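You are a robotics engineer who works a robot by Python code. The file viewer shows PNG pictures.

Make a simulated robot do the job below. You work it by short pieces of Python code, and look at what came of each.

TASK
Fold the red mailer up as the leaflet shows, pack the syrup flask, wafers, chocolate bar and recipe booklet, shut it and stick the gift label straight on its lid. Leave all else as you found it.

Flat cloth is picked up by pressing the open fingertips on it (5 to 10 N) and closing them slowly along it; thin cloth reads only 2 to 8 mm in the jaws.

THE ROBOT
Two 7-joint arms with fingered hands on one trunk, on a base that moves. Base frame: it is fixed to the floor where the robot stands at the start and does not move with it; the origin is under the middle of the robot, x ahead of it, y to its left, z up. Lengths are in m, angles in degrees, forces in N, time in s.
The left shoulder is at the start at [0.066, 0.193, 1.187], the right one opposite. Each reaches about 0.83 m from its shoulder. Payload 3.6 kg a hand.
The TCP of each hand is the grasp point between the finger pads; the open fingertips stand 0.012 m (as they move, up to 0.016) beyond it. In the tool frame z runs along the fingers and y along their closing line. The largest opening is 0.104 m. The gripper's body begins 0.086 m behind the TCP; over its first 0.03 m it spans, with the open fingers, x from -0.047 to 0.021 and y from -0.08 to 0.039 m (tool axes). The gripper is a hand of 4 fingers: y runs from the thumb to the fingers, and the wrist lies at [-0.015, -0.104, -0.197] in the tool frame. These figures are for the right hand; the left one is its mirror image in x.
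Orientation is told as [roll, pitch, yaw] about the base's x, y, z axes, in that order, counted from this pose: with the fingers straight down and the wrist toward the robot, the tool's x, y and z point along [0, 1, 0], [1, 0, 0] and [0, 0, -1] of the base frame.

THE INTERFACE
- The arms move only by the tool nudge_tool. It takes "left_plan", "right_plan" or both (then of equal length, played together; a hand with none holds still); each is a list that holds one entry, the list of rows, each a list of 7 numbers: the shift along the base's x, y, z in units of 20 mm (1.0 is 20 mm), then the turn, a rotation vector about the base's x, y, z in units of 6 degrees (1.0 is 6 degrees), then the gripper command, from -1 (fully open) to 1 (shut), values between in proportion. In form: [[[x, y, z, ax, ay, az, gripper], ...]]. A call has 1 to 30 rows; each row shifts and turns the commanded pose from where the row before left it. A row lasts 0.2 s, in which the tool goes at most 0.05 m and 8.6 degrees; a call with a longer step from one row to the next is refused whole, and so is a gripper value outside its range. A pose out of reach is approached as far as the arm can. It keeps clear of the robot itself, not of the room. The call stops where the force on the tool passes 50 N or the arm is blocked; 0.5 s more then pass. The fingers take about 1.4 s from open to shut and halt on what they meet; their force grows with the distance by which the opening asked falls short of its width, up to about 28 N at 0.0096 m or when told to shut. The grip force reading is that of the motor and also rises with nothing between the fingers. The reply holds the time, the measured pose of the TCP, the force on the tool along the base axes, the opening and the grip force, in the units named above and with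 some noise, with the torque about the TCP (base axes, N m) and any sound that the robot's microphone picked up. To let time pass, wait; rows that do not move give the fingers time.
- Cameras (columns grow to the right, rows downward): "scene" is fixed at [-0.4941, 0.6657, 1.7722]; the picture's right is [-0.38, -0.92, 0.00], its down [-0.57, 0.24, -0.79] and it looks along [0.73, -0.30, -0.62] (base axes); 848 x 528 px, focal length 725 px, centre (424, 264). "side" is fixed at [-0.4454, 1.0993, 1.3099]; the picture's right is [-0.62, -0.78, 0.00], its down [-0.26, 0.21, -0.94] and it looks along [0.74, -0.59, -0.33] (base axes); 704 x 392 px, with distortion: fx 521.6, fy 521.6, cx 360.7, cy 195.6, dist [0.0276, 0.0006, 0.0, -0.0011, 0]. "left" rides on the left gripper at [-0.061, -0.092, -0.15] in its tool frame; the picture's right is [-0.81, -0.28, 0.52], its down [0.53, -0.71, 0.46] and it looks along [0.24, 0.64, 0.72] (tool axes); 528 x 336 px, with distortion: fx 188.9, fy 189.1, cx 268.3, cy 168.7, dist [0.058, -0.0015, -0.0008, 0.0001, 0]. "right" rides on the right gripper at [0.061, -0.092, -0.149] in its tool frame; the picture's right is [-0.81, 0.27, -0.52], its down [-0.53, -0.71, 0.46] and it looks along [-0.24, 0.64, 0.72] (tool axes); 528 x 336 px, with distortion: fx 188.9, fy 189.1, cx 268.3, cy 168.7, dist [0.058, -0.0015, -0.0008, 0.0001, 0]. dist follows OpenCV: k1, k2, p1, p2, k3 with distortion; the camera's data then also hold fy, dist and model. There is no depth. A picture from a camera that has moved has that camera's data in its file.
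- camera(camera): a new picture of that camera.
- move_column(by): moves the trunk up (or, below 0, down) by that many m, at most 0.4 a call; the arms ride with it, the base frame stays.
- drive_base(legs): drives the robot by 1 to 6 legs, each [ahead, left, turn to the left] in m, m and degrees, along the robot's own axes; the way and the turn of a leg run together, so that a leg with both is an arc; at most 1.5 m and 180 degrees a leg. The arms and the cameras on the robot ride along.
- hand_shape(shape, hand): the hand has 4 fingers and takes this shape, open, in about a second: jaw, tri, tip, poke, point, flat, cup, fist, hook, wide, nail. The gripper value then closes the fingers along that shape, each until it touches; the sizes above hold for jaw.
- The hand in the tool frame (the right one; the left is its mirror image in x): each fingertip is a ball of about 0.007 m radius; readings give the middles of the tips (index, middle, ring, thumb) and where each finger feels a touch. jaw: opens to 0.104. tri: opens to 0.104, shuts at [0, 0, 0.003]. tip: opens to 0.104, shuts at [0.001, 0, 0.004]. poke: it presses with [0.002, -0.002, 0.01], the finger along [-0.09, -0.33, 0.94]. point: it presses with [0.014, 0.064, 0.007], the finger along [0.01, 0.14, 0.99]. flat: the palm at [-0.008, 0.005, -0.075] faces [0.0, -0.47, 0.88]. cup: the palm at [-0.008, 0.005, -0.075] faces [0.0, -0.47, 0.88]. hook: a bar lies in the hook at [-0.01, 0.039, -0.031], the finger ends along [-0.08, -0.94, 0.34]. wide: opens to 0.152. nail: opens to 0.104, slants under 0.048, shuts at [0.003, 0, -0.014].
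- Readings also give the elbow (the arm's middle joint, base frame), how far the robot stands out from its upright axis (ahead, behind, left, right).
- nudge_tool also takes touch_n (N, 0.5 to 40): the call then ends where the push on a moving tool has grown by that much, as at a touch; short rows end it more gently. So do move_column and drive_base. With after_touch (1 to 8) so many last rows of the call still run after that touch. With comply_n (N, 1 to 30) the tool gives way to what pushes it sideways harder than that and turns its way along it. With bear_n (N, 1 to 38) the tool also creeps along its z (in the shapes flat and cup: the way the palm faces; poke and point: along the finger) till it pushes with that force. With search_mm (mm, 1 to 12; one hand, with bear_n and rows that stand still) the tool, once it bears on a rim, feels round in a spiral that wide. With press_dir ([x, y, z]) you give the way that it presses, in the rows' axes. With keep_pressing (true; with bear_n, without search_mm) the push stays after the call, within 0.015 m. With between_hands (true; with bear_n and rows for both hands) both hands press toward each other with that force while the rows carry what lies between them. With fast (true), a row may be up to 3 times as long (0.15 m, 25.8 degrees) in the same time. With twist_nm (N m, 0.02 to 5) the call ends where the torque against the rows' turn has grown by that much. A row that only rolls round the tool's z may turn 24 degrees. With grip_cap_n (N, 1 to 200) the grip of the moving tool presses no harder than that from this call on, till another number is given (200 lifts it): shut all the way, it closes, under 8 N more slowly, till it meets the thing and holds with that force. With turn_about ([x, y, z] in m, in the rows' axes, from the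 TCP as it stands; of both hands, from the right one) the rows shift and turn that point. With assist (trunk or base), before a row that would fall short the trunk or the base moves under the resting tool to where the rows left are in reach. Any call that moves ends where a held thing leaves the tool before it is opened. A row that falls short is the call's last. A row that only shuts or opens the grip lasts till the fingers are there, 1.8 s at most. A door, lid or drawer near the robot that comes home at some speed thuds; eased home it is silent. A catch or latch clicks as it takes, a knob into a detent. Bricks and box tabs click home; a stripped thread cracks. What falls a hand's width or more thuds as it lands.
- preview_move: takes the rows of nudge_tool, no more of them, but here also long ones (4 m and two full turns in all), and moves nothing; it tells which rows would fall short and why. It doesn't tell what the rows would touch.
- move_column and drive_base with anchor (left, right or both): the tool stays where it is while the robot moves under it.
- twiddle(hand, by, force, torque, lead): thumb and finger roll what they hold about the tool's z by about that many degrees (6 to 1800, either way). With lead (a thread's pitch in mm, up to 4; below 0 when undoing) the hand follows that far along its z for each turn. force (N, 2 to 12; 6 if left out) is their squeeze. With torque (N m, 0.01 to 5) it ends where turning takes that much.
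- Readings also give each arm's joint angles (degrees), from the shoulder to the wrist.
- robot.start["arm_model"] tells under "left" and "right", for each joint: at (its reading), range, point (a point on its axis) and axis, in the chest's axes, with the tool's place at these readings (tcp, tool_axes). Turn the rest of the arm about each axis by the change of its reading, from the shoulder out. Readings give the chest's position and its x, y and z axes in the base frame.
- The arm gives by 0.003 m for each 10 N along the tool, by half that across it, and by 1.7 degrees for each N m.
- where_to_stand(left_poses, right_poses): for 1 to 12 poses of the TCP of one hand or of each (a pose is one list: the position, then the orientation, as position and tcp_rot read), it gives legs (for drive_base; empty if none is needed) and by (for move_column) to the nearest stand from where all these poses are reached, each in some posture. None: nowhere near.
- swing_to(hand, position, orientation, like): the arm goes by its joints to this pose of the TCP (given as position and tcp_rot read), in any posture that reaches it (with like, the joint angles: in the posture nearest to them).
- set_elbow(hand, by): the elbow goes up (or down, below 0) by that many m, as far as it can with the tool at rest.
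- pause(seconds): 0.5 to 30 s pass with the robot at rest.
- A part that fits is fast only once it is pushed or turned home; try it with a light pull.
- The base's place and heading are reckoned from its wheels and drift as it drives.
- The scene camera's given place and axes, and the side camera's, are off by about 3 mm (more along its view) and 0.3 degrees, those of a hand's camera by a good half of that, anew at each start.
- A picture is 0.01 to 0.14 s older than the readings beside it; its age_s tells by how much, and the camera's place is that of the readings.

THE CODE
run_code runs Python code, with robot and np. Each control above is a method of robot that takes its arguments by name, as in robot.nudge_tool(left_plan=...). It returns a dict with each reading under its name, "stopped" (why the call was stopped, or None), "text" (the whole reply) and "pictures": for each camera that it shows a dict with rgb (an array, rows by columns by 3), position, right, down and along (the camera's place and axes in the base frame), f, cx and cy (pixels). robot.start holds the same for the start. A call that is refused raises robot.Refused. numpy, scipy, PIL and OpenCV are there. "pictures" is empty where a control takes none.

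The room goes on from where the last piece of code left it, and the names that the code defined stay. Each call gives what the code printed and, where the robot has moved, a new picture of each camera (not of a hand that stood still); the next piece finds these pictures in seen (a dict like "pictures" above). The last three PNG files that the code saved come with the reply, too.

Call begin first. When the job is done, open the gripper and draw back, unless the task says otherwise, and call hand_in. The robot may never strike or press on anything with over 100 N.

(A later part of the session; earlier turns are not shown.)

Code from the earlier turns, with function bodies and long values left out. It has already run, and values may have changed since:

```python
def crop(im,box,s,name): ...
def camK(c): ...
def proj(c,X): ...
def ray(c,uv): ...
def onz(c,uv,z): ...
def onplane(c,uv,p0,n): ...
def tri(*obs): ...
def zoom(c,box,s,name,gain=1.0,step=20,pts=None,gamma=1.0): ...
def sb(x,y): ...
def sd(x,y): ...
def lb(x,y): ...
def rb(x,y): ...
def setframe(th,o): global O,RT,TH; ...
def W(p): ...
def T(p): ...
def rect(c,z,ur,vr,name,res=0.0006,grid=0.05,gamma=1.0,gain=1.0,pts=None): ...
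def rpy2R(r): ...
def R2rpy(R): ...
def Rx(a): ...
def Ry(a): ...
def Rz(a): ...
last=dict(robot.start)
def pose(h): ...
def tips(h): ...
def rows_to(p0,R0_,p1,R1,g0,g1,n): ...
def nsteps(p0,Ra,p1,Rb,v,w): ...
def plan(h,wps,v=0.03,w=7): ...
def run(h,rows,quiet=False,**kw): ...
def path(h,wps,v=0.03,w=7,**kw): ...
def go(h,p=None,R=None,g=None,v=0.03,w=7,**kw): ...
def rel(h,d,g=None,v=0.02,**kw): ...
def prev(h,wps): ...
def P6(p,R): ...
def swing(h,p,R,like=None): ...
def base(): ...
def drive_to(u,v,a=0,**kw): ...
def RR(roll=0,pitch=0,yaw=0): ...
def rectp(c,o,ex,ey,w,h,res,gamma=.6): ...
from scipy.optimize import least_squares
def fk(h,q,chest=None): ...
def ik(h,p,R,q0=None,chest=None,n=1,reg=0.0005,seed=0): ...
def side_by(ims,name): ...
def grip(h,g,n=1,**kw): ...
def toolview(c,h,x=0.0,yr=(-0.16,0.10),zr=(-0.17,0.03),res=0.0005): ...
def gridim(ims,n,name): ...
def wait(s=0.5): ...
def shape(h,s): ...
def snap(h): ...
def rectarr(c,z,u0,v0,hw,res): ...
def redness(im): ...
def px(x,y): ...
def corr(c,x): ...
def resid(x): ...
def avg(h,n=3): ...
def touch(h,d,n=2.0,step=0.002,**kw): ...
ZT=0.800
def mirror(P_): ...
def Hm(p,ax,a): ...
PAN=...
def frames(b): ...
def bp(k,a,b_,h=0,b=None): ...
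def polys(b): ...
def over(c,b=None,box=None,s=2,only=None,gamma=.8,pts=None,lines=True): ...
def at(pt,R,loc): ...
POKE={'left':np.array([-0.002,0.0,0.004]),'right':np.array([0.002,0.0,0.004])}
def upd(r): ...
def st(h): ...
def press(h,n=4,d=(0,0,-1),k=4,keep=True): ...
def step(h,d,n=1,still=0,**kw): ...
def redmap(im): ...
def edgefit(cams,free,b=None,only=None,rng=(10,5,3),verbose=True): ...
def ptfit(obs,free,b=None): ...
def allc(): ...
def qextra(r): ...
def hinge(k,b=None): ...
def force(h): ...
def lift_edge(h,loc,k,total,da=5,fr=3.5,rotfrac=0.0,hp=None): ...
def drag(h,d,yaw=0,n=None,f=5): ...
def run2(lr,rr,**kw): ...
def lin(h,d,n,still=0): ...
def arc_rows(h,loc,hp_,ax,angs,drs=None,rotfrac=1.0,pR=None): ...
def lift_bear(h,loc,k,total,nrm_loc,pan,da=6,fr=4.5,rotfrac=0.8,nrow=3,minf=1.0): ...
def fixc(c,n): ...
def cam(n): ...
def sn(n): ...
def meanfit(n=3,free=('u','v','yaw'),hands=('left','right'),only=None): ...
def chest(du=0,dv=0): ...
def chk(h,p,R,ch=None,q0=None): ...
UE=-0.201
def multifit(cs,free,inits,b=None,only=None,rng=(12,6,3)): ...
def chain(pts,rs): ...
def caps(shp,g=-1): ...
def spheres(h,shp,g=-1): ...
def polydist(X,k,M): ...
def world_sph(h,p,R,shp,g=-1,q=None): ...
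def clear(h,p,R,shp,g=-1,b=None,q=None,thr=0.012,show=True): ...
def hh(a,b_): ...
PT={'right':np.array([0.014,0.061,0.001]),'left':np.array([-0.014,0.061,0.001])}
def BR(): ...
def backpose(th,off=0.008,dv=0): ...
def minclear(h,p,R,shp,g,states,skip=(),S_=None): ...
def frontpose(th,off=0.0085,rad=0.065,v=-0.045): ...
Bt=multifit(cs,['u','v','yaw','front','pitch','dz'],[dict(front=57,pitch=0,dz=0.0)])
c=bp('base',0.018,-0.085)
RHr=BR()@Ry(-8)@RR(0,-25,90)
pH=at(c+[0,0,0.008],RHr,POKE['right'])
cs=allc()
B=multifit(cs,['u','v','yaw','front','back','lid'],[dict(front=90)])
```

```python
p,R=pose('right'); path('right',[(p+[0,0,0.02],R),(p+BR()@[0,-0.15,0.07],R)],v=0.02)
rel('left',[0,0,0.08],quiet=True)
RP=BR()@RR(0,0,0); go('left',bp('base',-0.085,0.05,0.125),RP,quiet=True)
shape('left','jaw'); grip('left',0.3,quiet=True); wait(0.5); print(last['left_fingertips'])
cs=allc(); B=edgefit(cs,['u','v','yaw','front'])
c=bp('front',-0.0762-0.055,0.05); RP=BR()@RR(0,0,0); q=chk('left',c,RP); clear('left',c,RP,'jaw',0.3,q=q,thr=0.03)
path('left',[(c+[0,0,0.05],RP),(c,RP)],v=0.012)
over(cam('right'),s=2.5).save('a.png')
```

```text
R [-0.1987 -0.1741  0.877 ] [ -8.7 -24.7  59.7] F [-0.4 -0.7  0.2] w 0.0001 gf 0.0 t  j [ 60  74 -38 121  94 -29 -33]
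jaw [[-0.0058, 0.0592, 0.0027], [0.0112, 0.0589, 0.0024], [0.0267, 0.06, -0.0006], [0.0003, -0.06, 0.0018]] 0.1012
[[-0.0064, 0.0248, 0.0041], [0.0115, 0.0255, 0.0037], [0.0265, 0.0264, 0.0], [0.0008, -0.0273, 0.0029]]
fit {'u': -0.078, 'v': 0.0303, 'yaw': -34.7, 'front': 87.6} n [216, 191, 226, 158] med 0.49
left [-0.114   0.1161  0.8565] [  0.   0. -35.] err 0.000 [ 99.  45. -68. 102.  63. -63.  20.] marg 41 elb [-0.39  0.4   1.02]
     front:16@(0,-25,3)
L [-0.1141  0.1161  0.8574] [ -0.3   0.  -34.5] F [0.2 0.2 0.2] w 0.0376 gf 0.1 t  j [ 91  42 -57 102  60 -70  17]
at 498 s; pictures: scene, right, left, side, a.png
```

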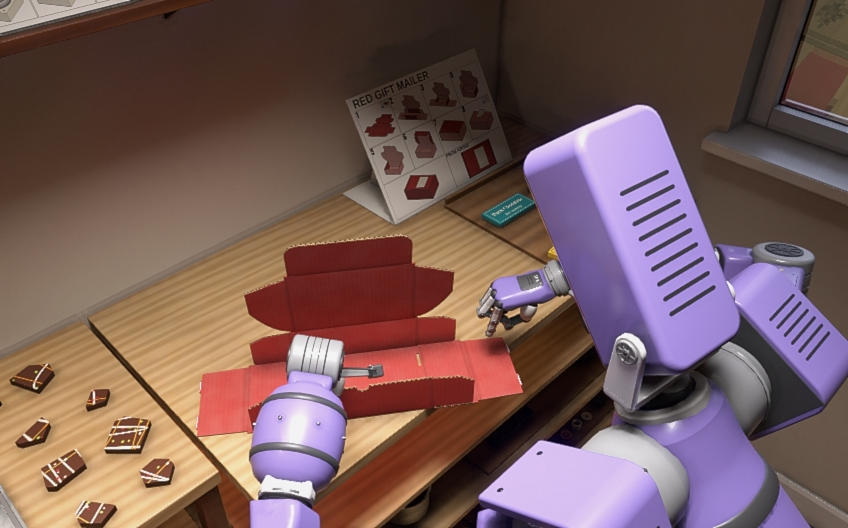

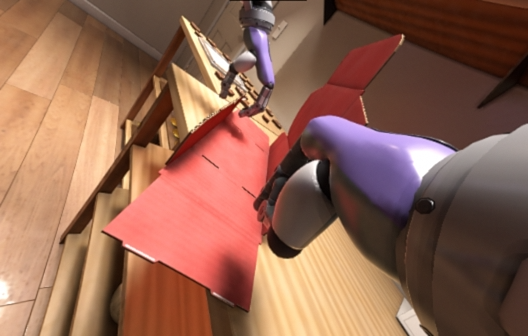

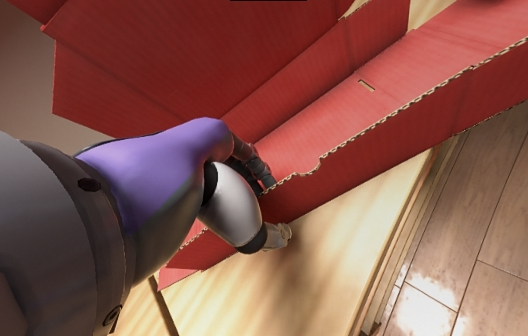

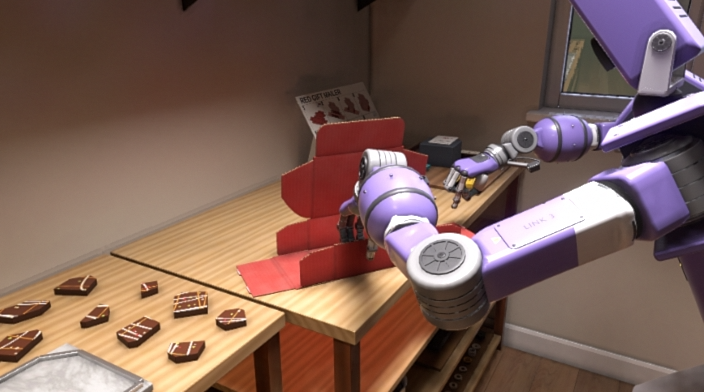

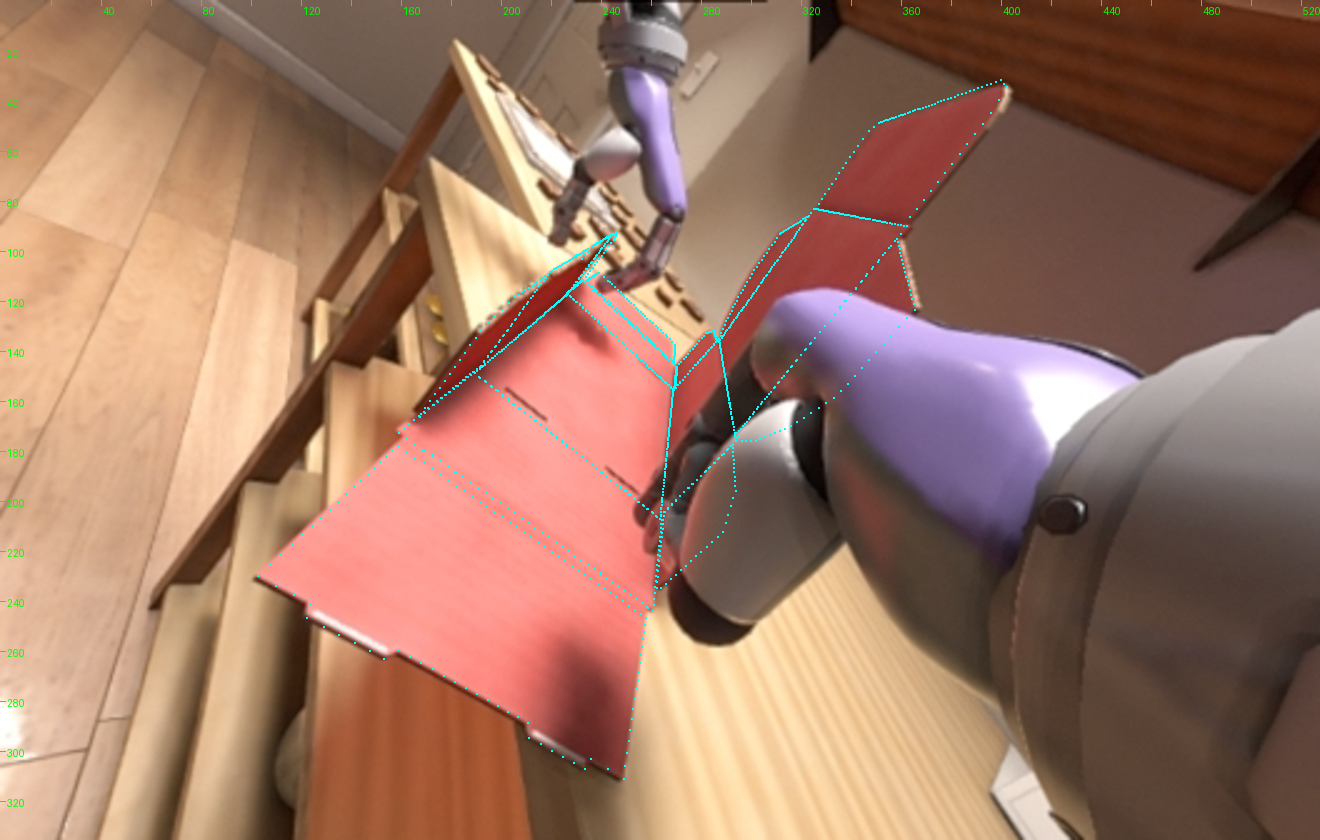

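```python
grip('left',0.8,quiet=True); grip('left',1,3,grip_cap_n=15); print(last['left_fingertips'])
press('left',5)
cs=allc(); B=edgefit(cs,['u','v','yaw','front','back'])
def sdist(X,r,Fm,keys):
    return np.array([polydist(X,k,Fm[k])-r-0.001 for k in keys])
def tabled(X,r):
    dz=X[:,2]-ZT; du=UE-X[:,0]; return np.where(du<0,dz,np.where(dz<0,du,np.hypot(du,dz)))-r
def opt_path(h,shp,g,tip,items,nom,margin=0.008,other=None,wn=0.3,ws=1.0,tipr=0.012):
    # items: (box state, contact ball centre, contact panel); nom: nominal (roll about box v, pitch, yaw) per item
    s=spheres(h,shp,g); far=np.linalg.norm(s[:,:3]-tip,axis=1)>tipr; s=s[far]; out=[]; x=None
    mar=np.minimum(margin,0.25*np.linalg.norm(s[:,:3]-tip,axis=1)-0.002)
    for (b,c,k),n in zip(items,nom):
        Fm=frames(b); keys=[kk for kk in PAN if polydist(c[None],kk,Fm[kk])[0]<0.30]; n=np.array(n,float)
        Rf=lambda x:Rz(b['yaw'])@Ry(x[0])@RR(0,x[1],x[2])
        xp=n if x is None else x+(n-nprev)
        def f(x):
            R=Rf(x); p=c-R@tip; X=p+s[:,:3]@R.T; d=np.vstack([sdist(X,s[:,3],Fm,keys),tabled(X,s[:,3])[None]]).min(0)
            if other is not None: d=np.minimum(d,(np.linalg.norm(X[:,None]-other[0][None],axis=2)-other[1][None]).min(1)-s[:,3]-0.008)
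            return np.r_[np.clip(mar-d,0,1)*1000,(x-n)*0.1*wn,(x-xp)*0.1*ws]
        r=least_squares(f,xp,x_scale=10,max_nfev=25); x=r.x; nprev=n; R=Rf(x); out.append((c-R@tip,R,x.copy()))
    return out
def ear_items(k,angs,r=0.052,z=0.035,off=0.0085):
    s=1 if k[-1]=='L' else -1; a=(-1 if k[1]=='f' else 1)*(0.0762+z)
    return [(dict(B,**{k:t}),bp(k,a,s*(0.1145+r),-off,dict(B,**{k:t})),k) for t in angs]
def report(h,shp,g,items,pl,thr=0.008):
    q=None
    for (b,c,k),(p,R,x) in zip(items,pl):
        print(round(b[k]),x.round(0),end=' '); q=chk(h,p,R,q0=q); clear(h,p,R,shp,g,b=b,q=q,thr=thr)
oL=world_sph('left',*pose('left'),'jaw',1,last['left_joint angles'])
angs=[-8,0,15,30,45,60,75,90,105,120,135]
itB=ear_items('ebR',angs); plB=opt_path('right','point',-1,PT['right'],itB,[(0,-38,np.interp(a,[0,60,135],[110,95,70])) for a in angs],other=oL)
report('right','point',-1,itB,plB)
```

```text
L [-0.1142  0.1161  0.8575] [ -0.3   0.2 -34.6] F [ 0.1 -0.2  0.1] w 0.0 gf 15.0 t [[-0.0061, 0.0028, 0.0041], [0.01, 0.0021, 0.004], [0.0267, 0.0009, 0.0014], [0.0003, -0.0013, 0.0028]] j [ 92  42 -57 102  60 -70  16]
[[-0.0044, 0.0064, 0.0035], [0.0099, 0.0066, 0.0026], [0.0273, 0.006, 0.0004], [0.0004, -0.006, 0.0033]]
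L [-0.1138  0.1163  0.8563] [ -0.3  -0.2 -34.6] F [-0.4 -0.1  3.7] w 0.0 gf 14.8 t [[-0.0066, 0.0017, 0.0041], [0.0095, 0.0022, 0.0026], [0.0275, 0.0005, 0.0013], [0.0004, -0.0008, 0.0028]] j [ 91  42 -56 102  60 -69  16]
fit {'u': -0.077, 'v': 0.0315, 'yaw': -33.0, 'front': 87.1, 'back': 93.9} n [186, 194, 231, 193] med 0.51
-8 [  0. -38. 110.] right [-0.0891 -0.206   0.8007] [ -0. -38.  77.] err 0.000 [ 76.  32. -19.  46. 111. -86. -91.] marg 29 elb [-0.4  -0.34  0.93]
     ebR:0@(14,61,1)
0 [  0. -38. 110.] right [-0.096  -0.2035  0.8002] [ -0. -38.  77.] err 0.000 [ 74.  33. -18.  50. 111. -85. -90.] marg 30 elb [-0.41 -0.35  0.92]
     ebR:0@(14,61,1)
15 [  0. -38. 106.] right [-0.1111 -0.1965  0.7993] [  0. -38.  73.] err 0.000 [ 65.  34. -13.  63. 110. -79. -83.] marg 36 elb [-0.44 -0.36  0.9 ]
     ebR:0@(14,61,1)
30 [  0. -38. 102.] right [-0.1239 -0.1864  0.7984] [  0. -38.  69.] err 0.000 [ 58.  34.  -9.  74. 107. -74. -78.] marg 41 elb [-0.47 -0.36  0.88]
     ebR:0@(14,61,1)
45 [  0. -38.  99.] right [-0.1338 -0.174   0.7976] [ -0. -38.  66.] err 0.000 [ 52.  33.  -6.  82. 103. -68. -73.] marg 46 elb [-0.49 -0.36  0.87]
     ebR:0@(14,61,1)
60 [  0. -38.  95.] right [-0.1403 -0.1601  0.7969] [ -0. -38.  62.] err 0.000 [ 48.  32.  -5.  89.  99. -63. -68.] marg 51 elb [-0.51 -0.35  0.85]
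     ebR:0@(14,61,1)
75 [  0. -38.  90.] right [-0.1443 -0.1452  0.7964] [ -0. -38.  57.] err 0.000 [ 43.  31.  -5.  96.  94. -56. -62.] marg 48 elb [-0.53 -0.35  0.85]
     ebR:0@(14,61,1)
90 [  0. -38.  85.] right [-0.1446 -0.1305  0.7961] [  0. -38.  52.] err 0.000 [ 41.  31.  -8. 101.  88. -48. -55.] marg 42 elb [-0.54 -0.35  0.84]
     ebR:0@(14,61,1)
105 [  0. -38.  80.] right [-0.1415 -0.1169  0.7961] [ -0. -38.  47.] err 0.000 [ 40.  34. -13. 105.  81. -38. -45.] marg 38 elb [-0.54 -0.36  0.85]
     ebR:0@(14,61,1)
120 [  0. -38.  75.] right [-0.1354 -0.1053  0.7963] [ -0. -38.  42.] err 0.000 [ 42.  38. -22. 108.  68. -28. -29.] marg 36 elb [-0.54 -0.37  0.86]
     ebR:0@(14,61,1)
135 [  0. -38.  70.] right [-0.127  -0.0961  0.7967] [  0. -38.  37.] err 0.000 [ 46.  42. -31. 109.  45. -22.  -2.] marg 34 elb [-0.52 -0.39  0.87]
     ebR:0@(14,61,1)
at 502 s; pictures: scene, left, side
```

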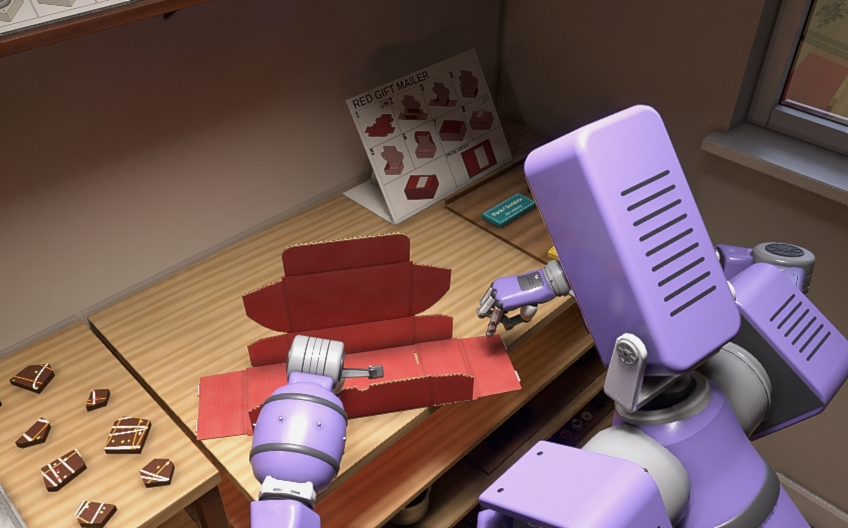

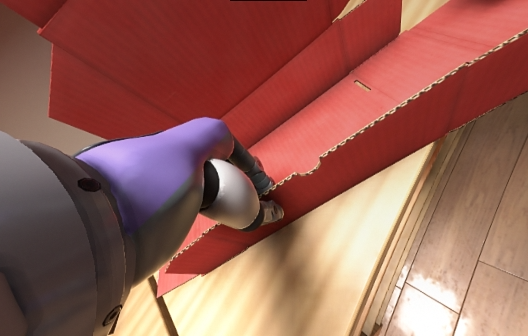

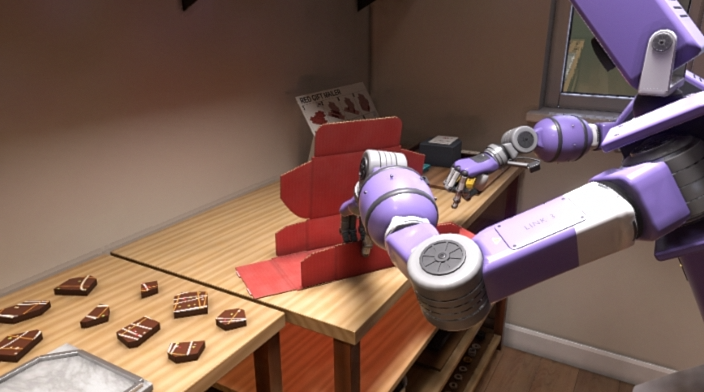

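```python
press('left',10,k=5); shape('right','point')
p,R,_=plB[0]; d=R@np.array([0,-1,0]); d[2]=0; d/=np.linalg.norm(d)
p0=p+d*0.06+BR()@[0.012,0,0]+[0,0,0.015]; clear('right',p0,R,'point',thr=0.03)
pc,Rc=pose('right'); path('right',[(p0+[-0.03,0,0.04],R),(p0,R),(p,R)],v=0.02)
path('right',[(p,R) for p,R,_ in plB[1:6]],v=0.007); st('left')
cs=allc(); B=multifit(cs,['u','v','yaw','back','ebR'],[dict(ebR=55)]); over(cs[0],s=2.5).save('a.png')
```

```text
L [-0.1135  0.1161  0.8559] [ -0.3  -0.5 -34.6] F [-0.3 -0.2  8.2] w 0.0 gf 15.2 t [[-0.0067, 0.002, 0.0043], [0.0107, 0.002, 0.003], [0.027, 0.0012, 0.0013], [-0.0009, -0.0007, 0.004]] j [ 91  42 -56 102  60 -69  16]
point [[0.0126, 0.0585, 0.0034], [-0.01, -0.0061, -0.0563], [-0.0248, -0.0094, -0.0618], [0.0182, 0.0307, -0.0265]] 0.0001
     
R [-0.0894 -0.2063  0.8009] [  0.1 -37.9  76.8] F [ 0.1 -0.2  0.6] w 0.0001 gf 0.2 t  j [ 80  37 -36  45 126 -80 -95]
R [-0.1384 -0.1642  0.7975] [  0.3 -38.4  61.8] F [ 0.3 -6.4  1. ] w 0.0001 gf 0.1 t [[0.0181, 0.0698, 0.0054], None, None, None] j [ 56  50 -32  88 126 -45 -79]
L [-0.1129  0.117   0.8549] [ -0.1  -0.1 -34.7] F [0.5 2.5 8.3] w 0.0 gf 14.9 t [[-0.0048, 0.0006, 0.0025], [0.0116, 0.0031, 0.0028], [0.0293, 0.0059, -0.0002], [0.0008, -0.0029, 0.0041]] j [ 91  42 -57 102  60 -69  16]
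fit {'u': -0.0946, 'v': 0.0366, 'yaw': -39.6, 'back': 95.6, 'ebR': 31.7} n [113, 99, 142, 143] med 0.74
at 512 s; pictures: scene, right, side, a.png
```

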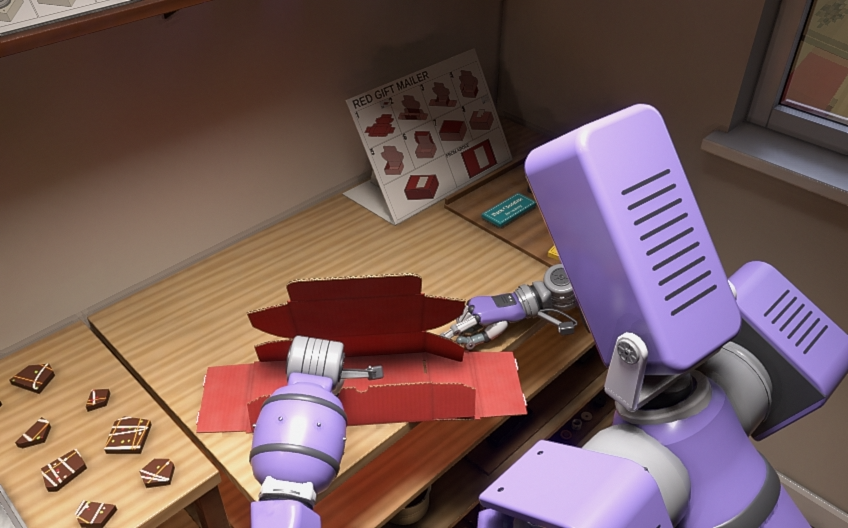

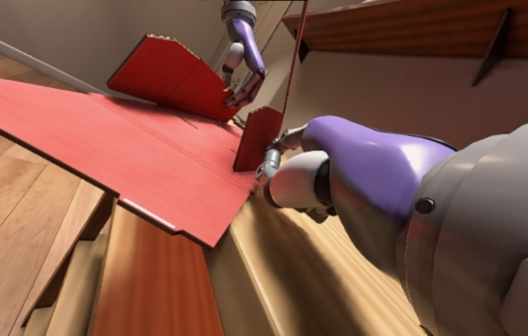

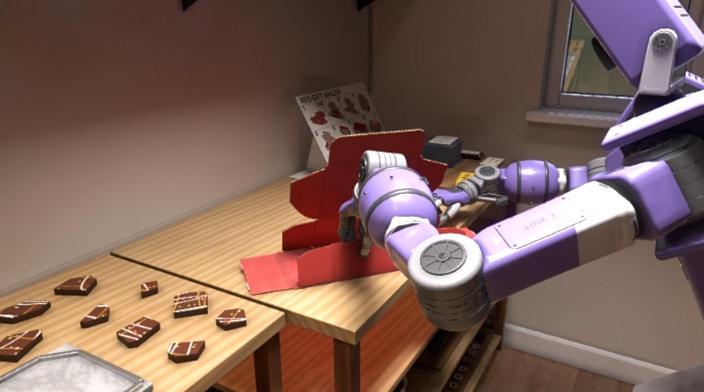

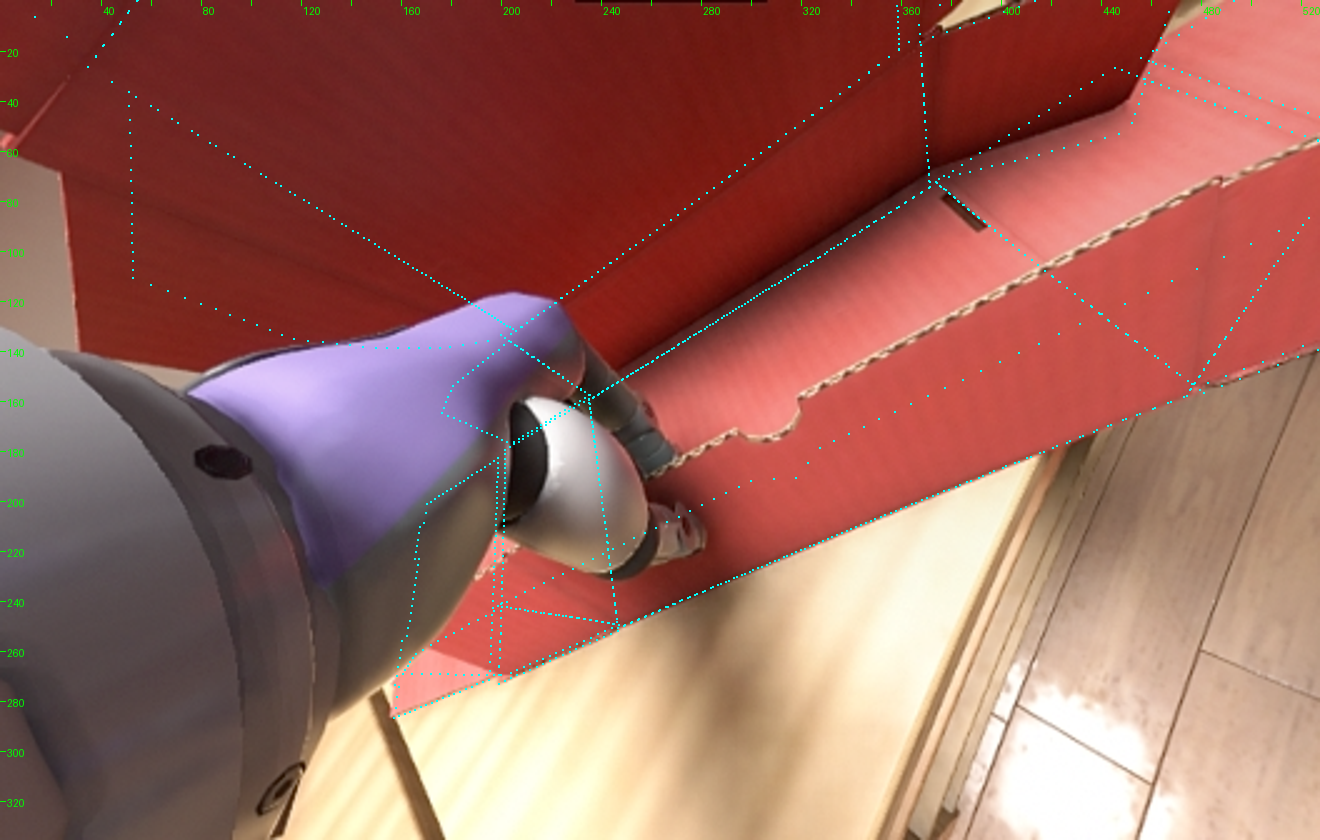

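```python
Bt=multifit(cs,['u','v','yaw','back','ebR','front','pitch','dz','lid'],[dict(ebR=25,back=105,front=100)]); a=over(cs[1],Bt,box=(60,0,400,260),s=3)
path('right',[(p,R) for p,R,_ in plB[4::-1]],v=0.007); st('left')
cs=allc(); B=multifit(cs,['u','v','yaw','back','ebR','front','lid'],[dict(ebR=5,back=95,front=92)]); side_by([a,over(cs[1],box=(60,0,400,260),s=2)],'a.png')
```

```text
fit {'u': -0.0947, 'v': 0.0365, 'yaw': -39.7, 'back': 103.5, 'ebR': 21.0, 'front': 104.2, 'pitch': -3.4, 'dz': 0.0041, 'lid': 6.7} n [140, 181, 195, 192] med 0.52
R [-0.0907 -0.2022  0.8001] [ -0.2 -37.8  76.9] F [0.8 0.3 0.5] w 0.096 gf 0.1 t  j [ 79  37 -35  47 125 -80 -94]
L [-0.1132  0.1161  0.8556] [ -0.1  -0.1 -34.7] F [ 2.2  2.8 10.2] w 0.0 gf 15.3 t [[-0.007, 0.0009, 0.0034], [0.0115, 0.0025, 0.0028], [0.0275, 0.0046, 0.0003], [-0.0004, -0.0014, 0.0046]] j [ 91  42 -57 102  59 -69  16]
fit {'u': -0.0945, 'v': 0.0372, 'yaw': -39.9, 'back': 95.3, 'ebR': 8.2, 'front': 100.9, 'lid': 7.5} n [152, 173, 202, 191] med 0.63
at 515 s; pictures: scene, right, side, a.png
```

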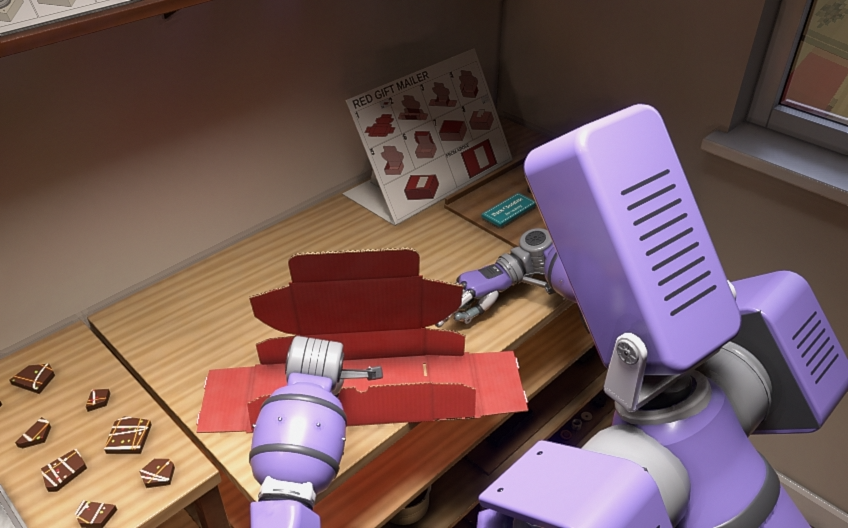

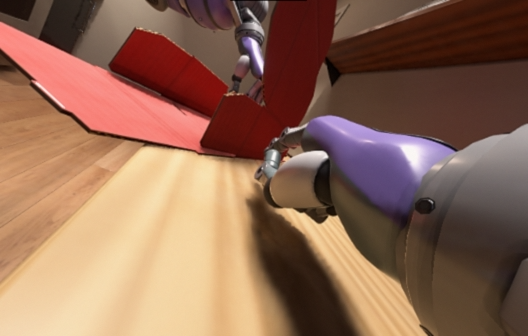

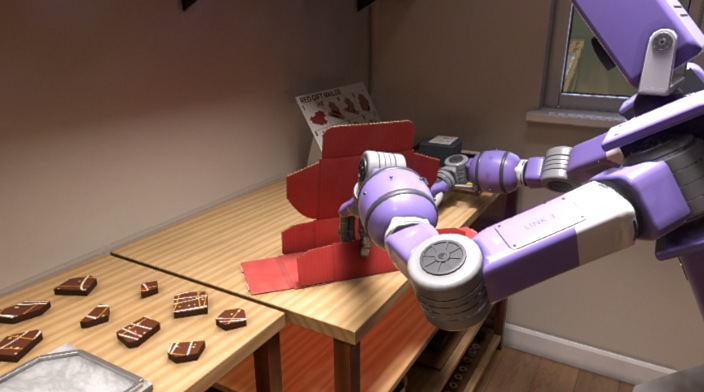

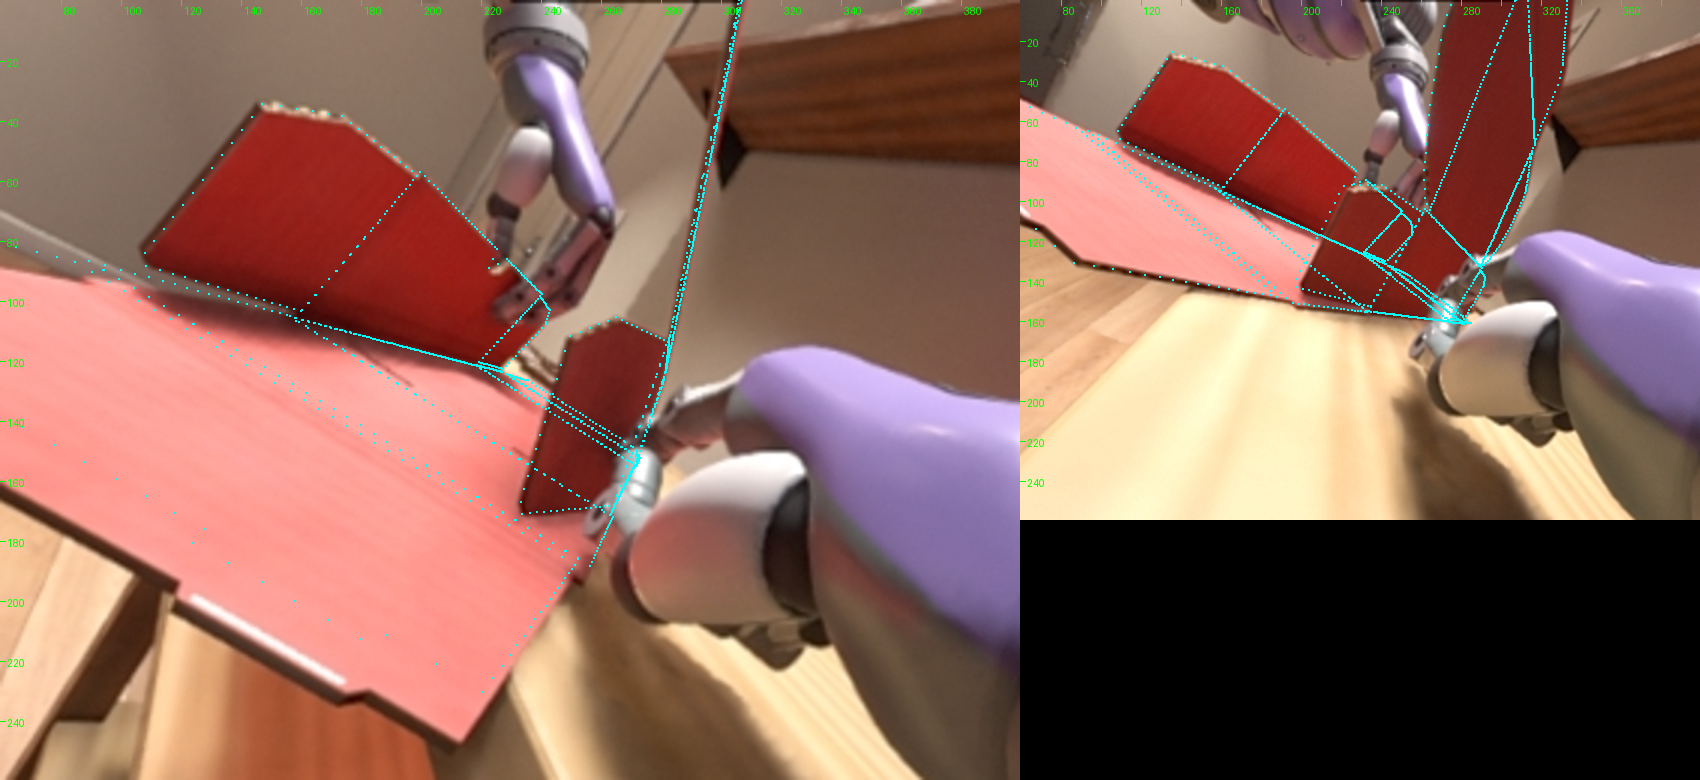

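```python
p,R=pose('right'); go('right',p+d*0.05+[0,0,0.02],R,quiet=True)
step('left',[0,0,0.002],2); grip('left',0.2,3); rel('left',[0,0,0.055],quiet=True); grip('left',0.1,quiet=True,grip_cap_n=200); wait(0.5)
cs=allc(); B=multifit(cs,['u','v','yaw','back','ebR','front','lid'],[dict(front=90)])
RP=BR()@RR(0,0,0)
for u_ in(0.0,0.01,0.02):
    c=bp('base',u_,-0.005,0.0135); q=chk('left',c,RP); clear('left',c,RP,'jaw',0.1,q=q,thr=0.03)
```

```text
L [-0.1126  0.1175  0.8555] [ -0.2  -0.3 -34.6] F [1.  3.3 8.5] w 0.0 gf 15.4 t [[-0.0071, 0.0007, 0.0031], [0.0112, 0.0023, 0.0034], [0.0276, 0.0033, 0.0002], [0.0002, -0.0013, 0.0044]] j [ 91  42 -56 102  59 -69  16]
L [-0.1126  0.1175  0.8556] [ -0.2  -0.3 -34.6] F [-0.1  0.1  0.7] w 0.0391 gf 0.1 t  j [ 91  42 -56 102  59 -69  16]
fit {'u': -0.0854, 'v': 0.0346, 'yaw': -35.3, 'back': 93.9, 'ebR': 7.4, 'front': 93.5, 'lid': 6.5} n [204, 235, 218, 164] med 0.57
left [-0.0883  0.0305  0.815 ] [  0.   0. -35.] err 0.000 [ 98.  29. -71.  90.  55. -61.  23.] marg 52 elb [-0.35  0.33  0.99]
     base:1@(-6,30,4) table:3@(-6,30,4) front:11@(0,-44,-58) back:22@(-6,41,-33) lid:22@(-4,30,-81)
left [-0.0802  0.0247  0.815 ] [  0.   0. -35.] err 0.000 [ 98.  27. -71.  87.  55. -61.  22.] marg 50 elb [-0.34  0.32  0.99]
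     base:1@(-6,30,4) table:3@(-6,30,4) back:12@(-6,41,-33) lid:12@(-4,30,-81) front:21@(0,-44,-58)
left [-0.072   0.0189  0.815 ] [  0.   0. -35.] err 0.000 [ 98.  26. -71.  85.  55. -61.  21.] marg 48 elb [-0.34  0.31  0.99]
     base:1@(-6,30,4) back:2@(-6,41,-33) lid:2@(-4,30,-81) table:3@(-6,30,4)
at 521 s; pictures: scene, right, left, side
```

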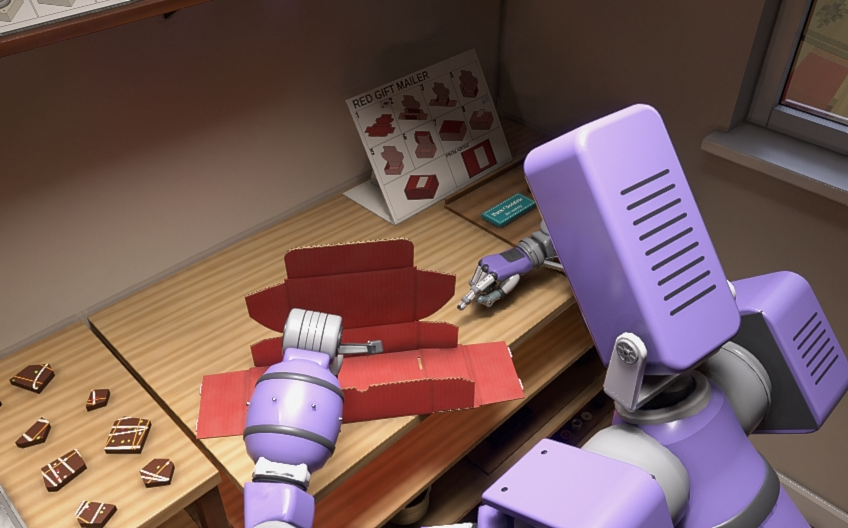

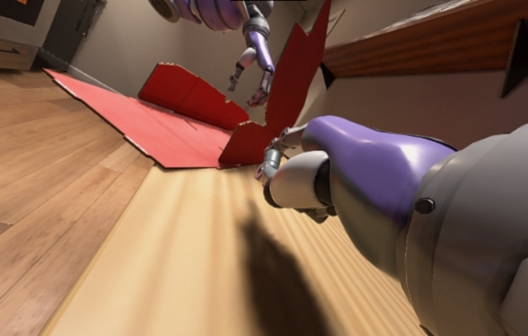

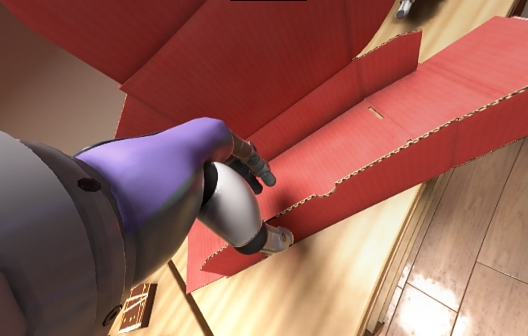

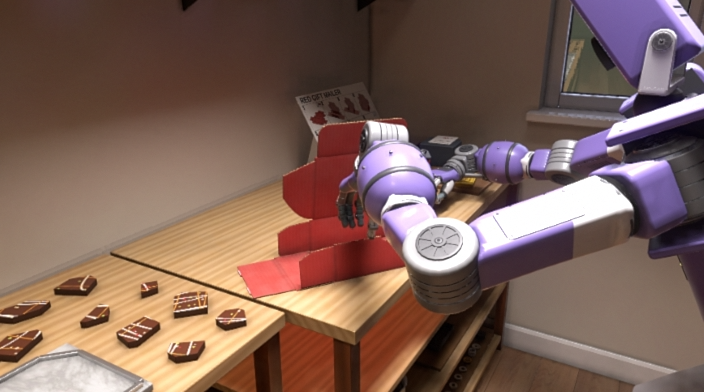

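```python
c=bp('base',-0.008,-0.005,0.0135)
path('left',[(c+[0,0,0.095],RP),(bp('base',-0.003,-0.005,0.05),RP),(bp('base',0.008,-0.005,0.022),RP)],v=0.015)
touch('left',[0,0,-0.02],3,0.001); press('left',6)
for i in range(3):
    run('left',lin('left',BR()@[0.005,0,0],3,2),bear_n=6,press_dir=[0,0,-1],keep_pressing=True)
    cs=allc(); B=edgefit(cs[1:],['u','v','yaw','back','lid','front'])
    if B['back']<90: break
over(cs[1],box=(60,0,400,260),s=3).save('a.png')
```

```text
L [-0.0824  0.0265  0.8239] [ -0.1   0.5 -35.2] F [-0.7 -0.1 -0.9] w 0.0442 gf 0.1 t  j [ 93  26 -62  88  52 -68  19]
  >> stopped in row 12 (left hand): the force on the tool changed by as much as was asked; the commanded pose now lies on the row's line, as far along as the tool got
L [-0.0815  0.0269  0.8148] [ -0.1   0.5 -35.2] F [0.2 0.6 1. ] w 0.0457 gf 0.0 t [[-0.0089, 0.0319, 0.0116], None, None, None] j [ 92  25 -62  88  51 -66  18]
L [-0.0811  0.0259  0.8155] [ -0.1   0.  -34.9] F [-0.4  0.6  4.8] w 0.0477 gf 0.0 t [[-0.0103, 0.0318, 0.0117], [0.007, 0.0288, 0.0114], None, None] j [ 92  26 -62  88  50 -66  19]
L [-0.0776  0.0231  0.8151] [  0.    0.  -35.1] F [-1.8  0.9  5.8] w 0.0471 gf 0.1 t [[-0.0108, 0.0321, 0.0126], [0.0081, 0.0291, 0.012], None, None] j [ 92  25 -62  86  51 -66  18]
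fit {'u': -0.0843, 'v': 0.0338, 'yaw': -35.4, 'back': 91.4, 'lid': 5.8, 'front': 91.2} n [185, 225, 181] med 0.48
L [-0.0736  0.0204  0.8152] [  0.1   0.  -35.2] F [-1.7  0.4  5.6] w 0.0477 gf 0.1 t [[-0.0099, 0.0334, 0.0119], [0.0097, 0.0305, 0.0117], None, None] j [ 93  24 -62  85  51 -65  17]
fit {'u': -0.0837, 'v': 0.0335, 'yaw': -35.4, 'back': 85.9, 'lid': 5.6, 'front': 91.0} n [174, 224, 181] med 0.45
at 532 s; pictures: scene, left, side, a.png
```

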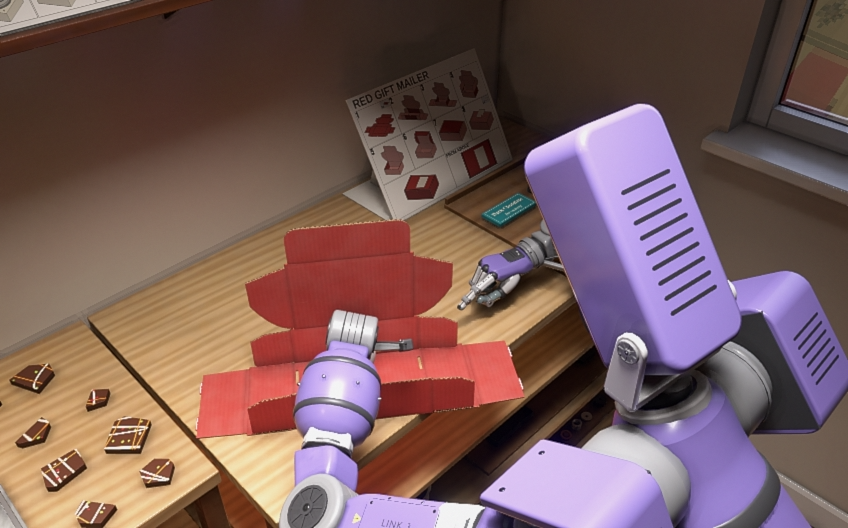

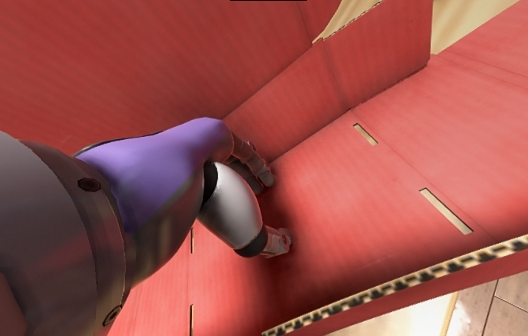

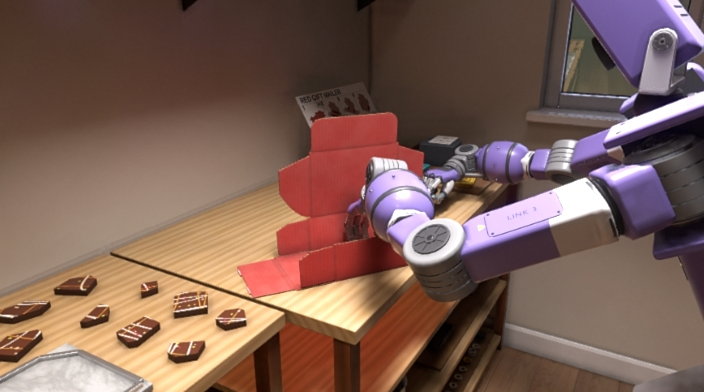

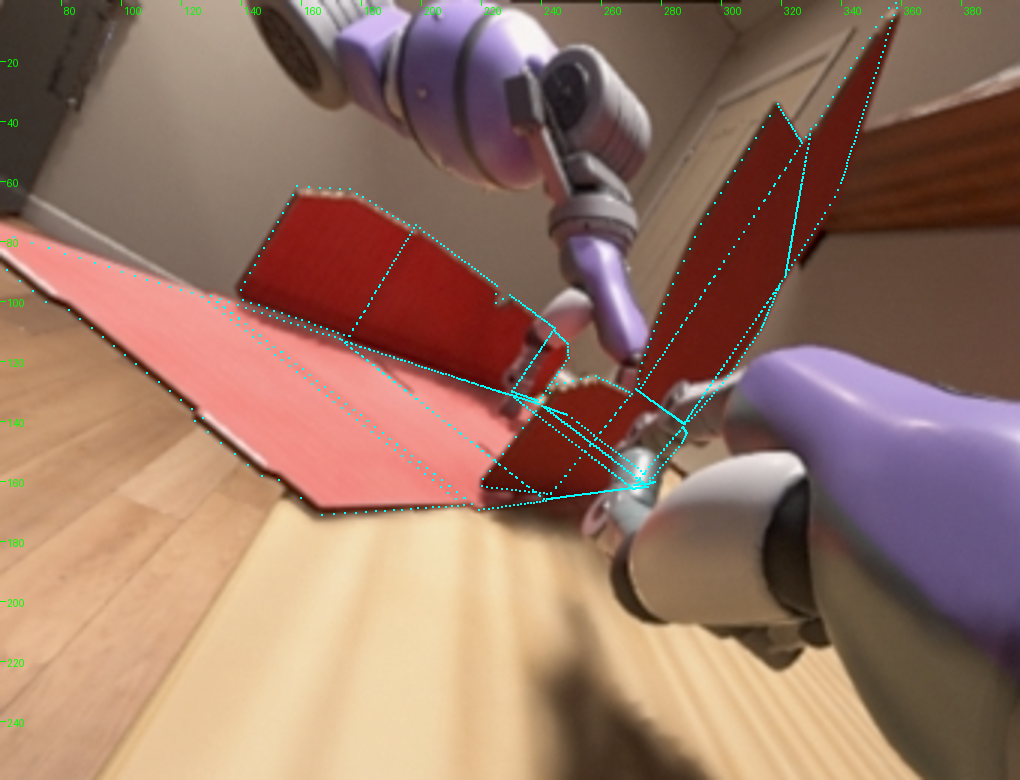

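```python
press('left',12,k=6)
PT={'right':np.array([0.014,0.063,0.002]),'left':np.array([-0.014,0.063,0.002])}
cs=allc(); B=edgefit(cs,['u','v','yaw','back','lid','front','ebR'])
oL=world_sph('left',*pose('left'),'jaw',0.1,last['left_joint angles'])
def plan_ear(h,k,angs,z=0.028,r=0.054,other=None,rep=False):
    s=1 if h=='right' else -1
    it=ear_items(k,angs,r,z)
    nom=[(0,-35,s*(np.interp(a,[0,60,135],[110,95,70]) if k[1]=='b' else np.interp(a,[0,90,135],[40,75,95]))) for a in angs]
    pl=opt_path(h,'point',-1,PT[h],it,nom,other=other)
    if rep: report(h,'point',-1,it,pl)
    return [(p,R) for p,R,_ in pl]
pl=plan_ear('right','ebR',[-5,8,20,35,50,65],other=oL)
path('right',pl[:1],v=0.015); path('right',pl[1:],v=0.007); st('left')
cs=allc(); B=multifit(cs,['u','v','yaw','back','ebR'],[dict(ebR=60)]); over(cs[0],s=2.5).save('a.png')
```

```text
L [-0.0739  0.0192  0.8152] [  0.1   0.1 -35.2] F [-0.  -0.2 11.1] w 0.047 gf 0.1 t [[-0.0098, 0.0327, 0.0119], [0.0065, 0.0287, 0.0119], None, [-0.0043, -0.0348, 0.0127]] j [ 93  24 -62  85  51 -66  17]
fit {'u': -0.0843, 'v': 0.034, 'yaw': -35.5, 'back': 84.5, 'lid': 6.3, 'front': 92.1, 'ebR': 6.5} n [46, 174, 227, 181] med 0.51
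R [-0.1074 -0.2107  0.7949] [  0.1 -35.2  74.6] F [-0.9  0.2  0.4] w 0.096 gf 0.2 t  j [ 73  41 -33  57 124 -75 -90]
R [-0.1568 -0.156   0.7981] [ -0.3 -35.   57.7] F [ 0.1 -0.9  0.1] w 0.0001 gf 0.1 t [[0.0187, 0.0679, 0.0053], None, None, None] j [ 52  54 -32  98 117 -36 -68]
L [-0.0739  0.0193  0.8149] [  0.1   0.  -35.3] F [-1.9  0.6 11.7] w 0.0472 gf 0.1 t [None, [0.0083, 0.0295, 0.0125], None, [-0.0046, -0.0356, 0.0117]] j [ 93  24 -62  85  51 -66  17]
fit {'u': -0.0842, 'v': 0.0342, 'yaw': -35.5, 'back': 84.7, 'ebR': 64.3} n [41, 160, 213, 182] med 0.47
at 538 s; pictures: scene, right, side, a.png
```

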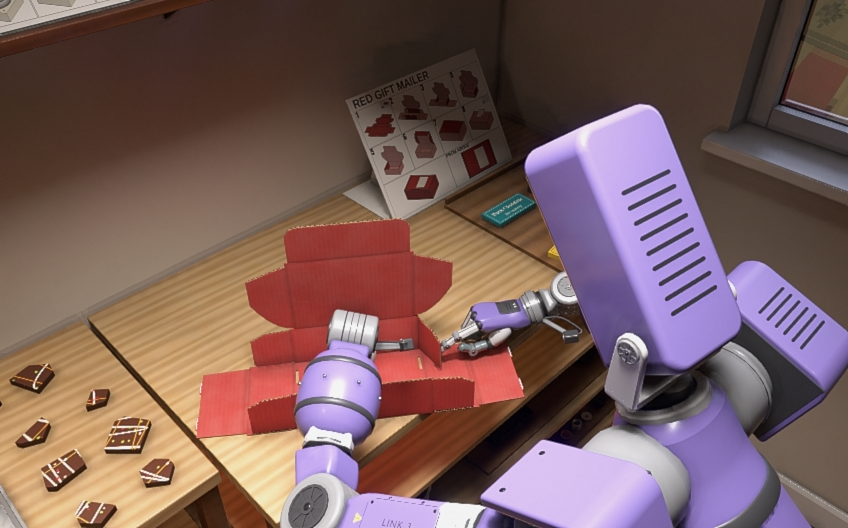

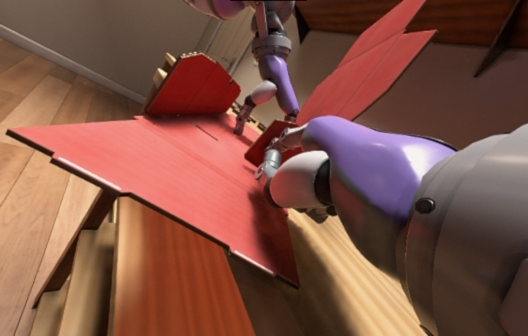

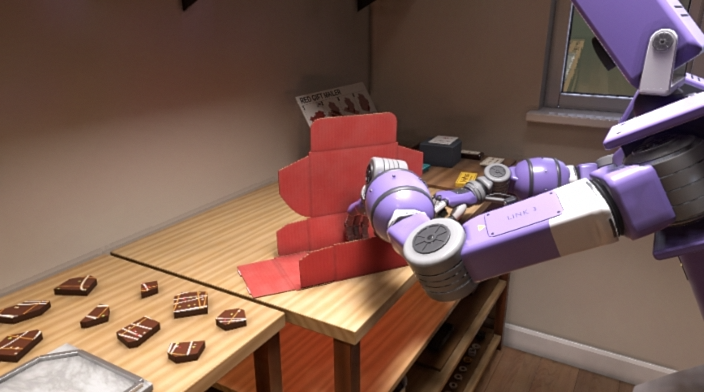

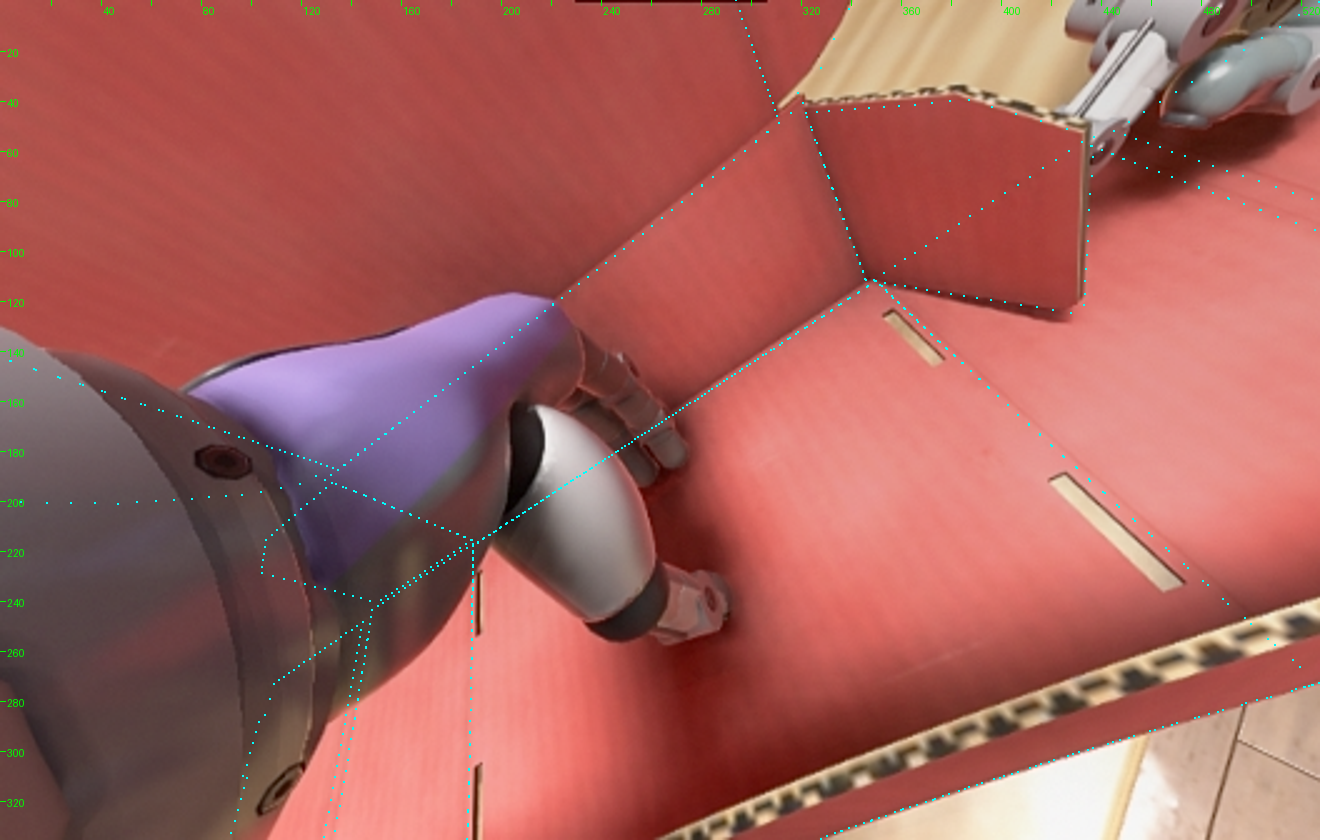

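```python
pl=plan_ear('right','ebR',[70,82,94,106,118,130],other=oL)
path('right',pl,v=0.007)
cs=allc(); B=multifit(cs,['u','v','yaw','back','ebR'],[dict(ebR=128)]); a=over(cs[0],box=(240,0,528,200),s=2.5)
path('right',pl[-2::-1],v=0.007); wait(1)
cs=allc(); B=multifit(cs,['u','v','yaw','back','ebR'],[dict(ebR=90)]); side_by([a,over(cs[0],box=(240,0,528,200),s=2.5)],'a.png')
```

```text
R [-0.1426 -0.0968  0.7995] [  0.5 -35.   36.1] F [-1.1 -1.2 -0.6] w 0.0959 gf 0.1 t [[0.0101, 0.0693, 0.0047], None, None, None] j [ 46  43 -31 113  39 -26   6]
fit {'u': -0.0847, 'v': 0.034, 'yaw': -35.5, 'back': 84.4, 'ebR': 130.4} n [52, 249, 213, 180] med 0.52
R [-0.1571 -0.151   0.7985] [ -0.3 -34.9  56.1] F [0.1 0.4 0.9] w 0.0959 gf 0.1 t  j [ 56  58 -42 100 123 -27 -70]
fit {'u': -0.0849, 'v': 0.0349, 'yaw': -35.7, 'back': 83.9, 'ebR': 86.9} n [47, 149, 220, 182] med 0.65
at 544 s; pictures: scene, right, side, a.png
```

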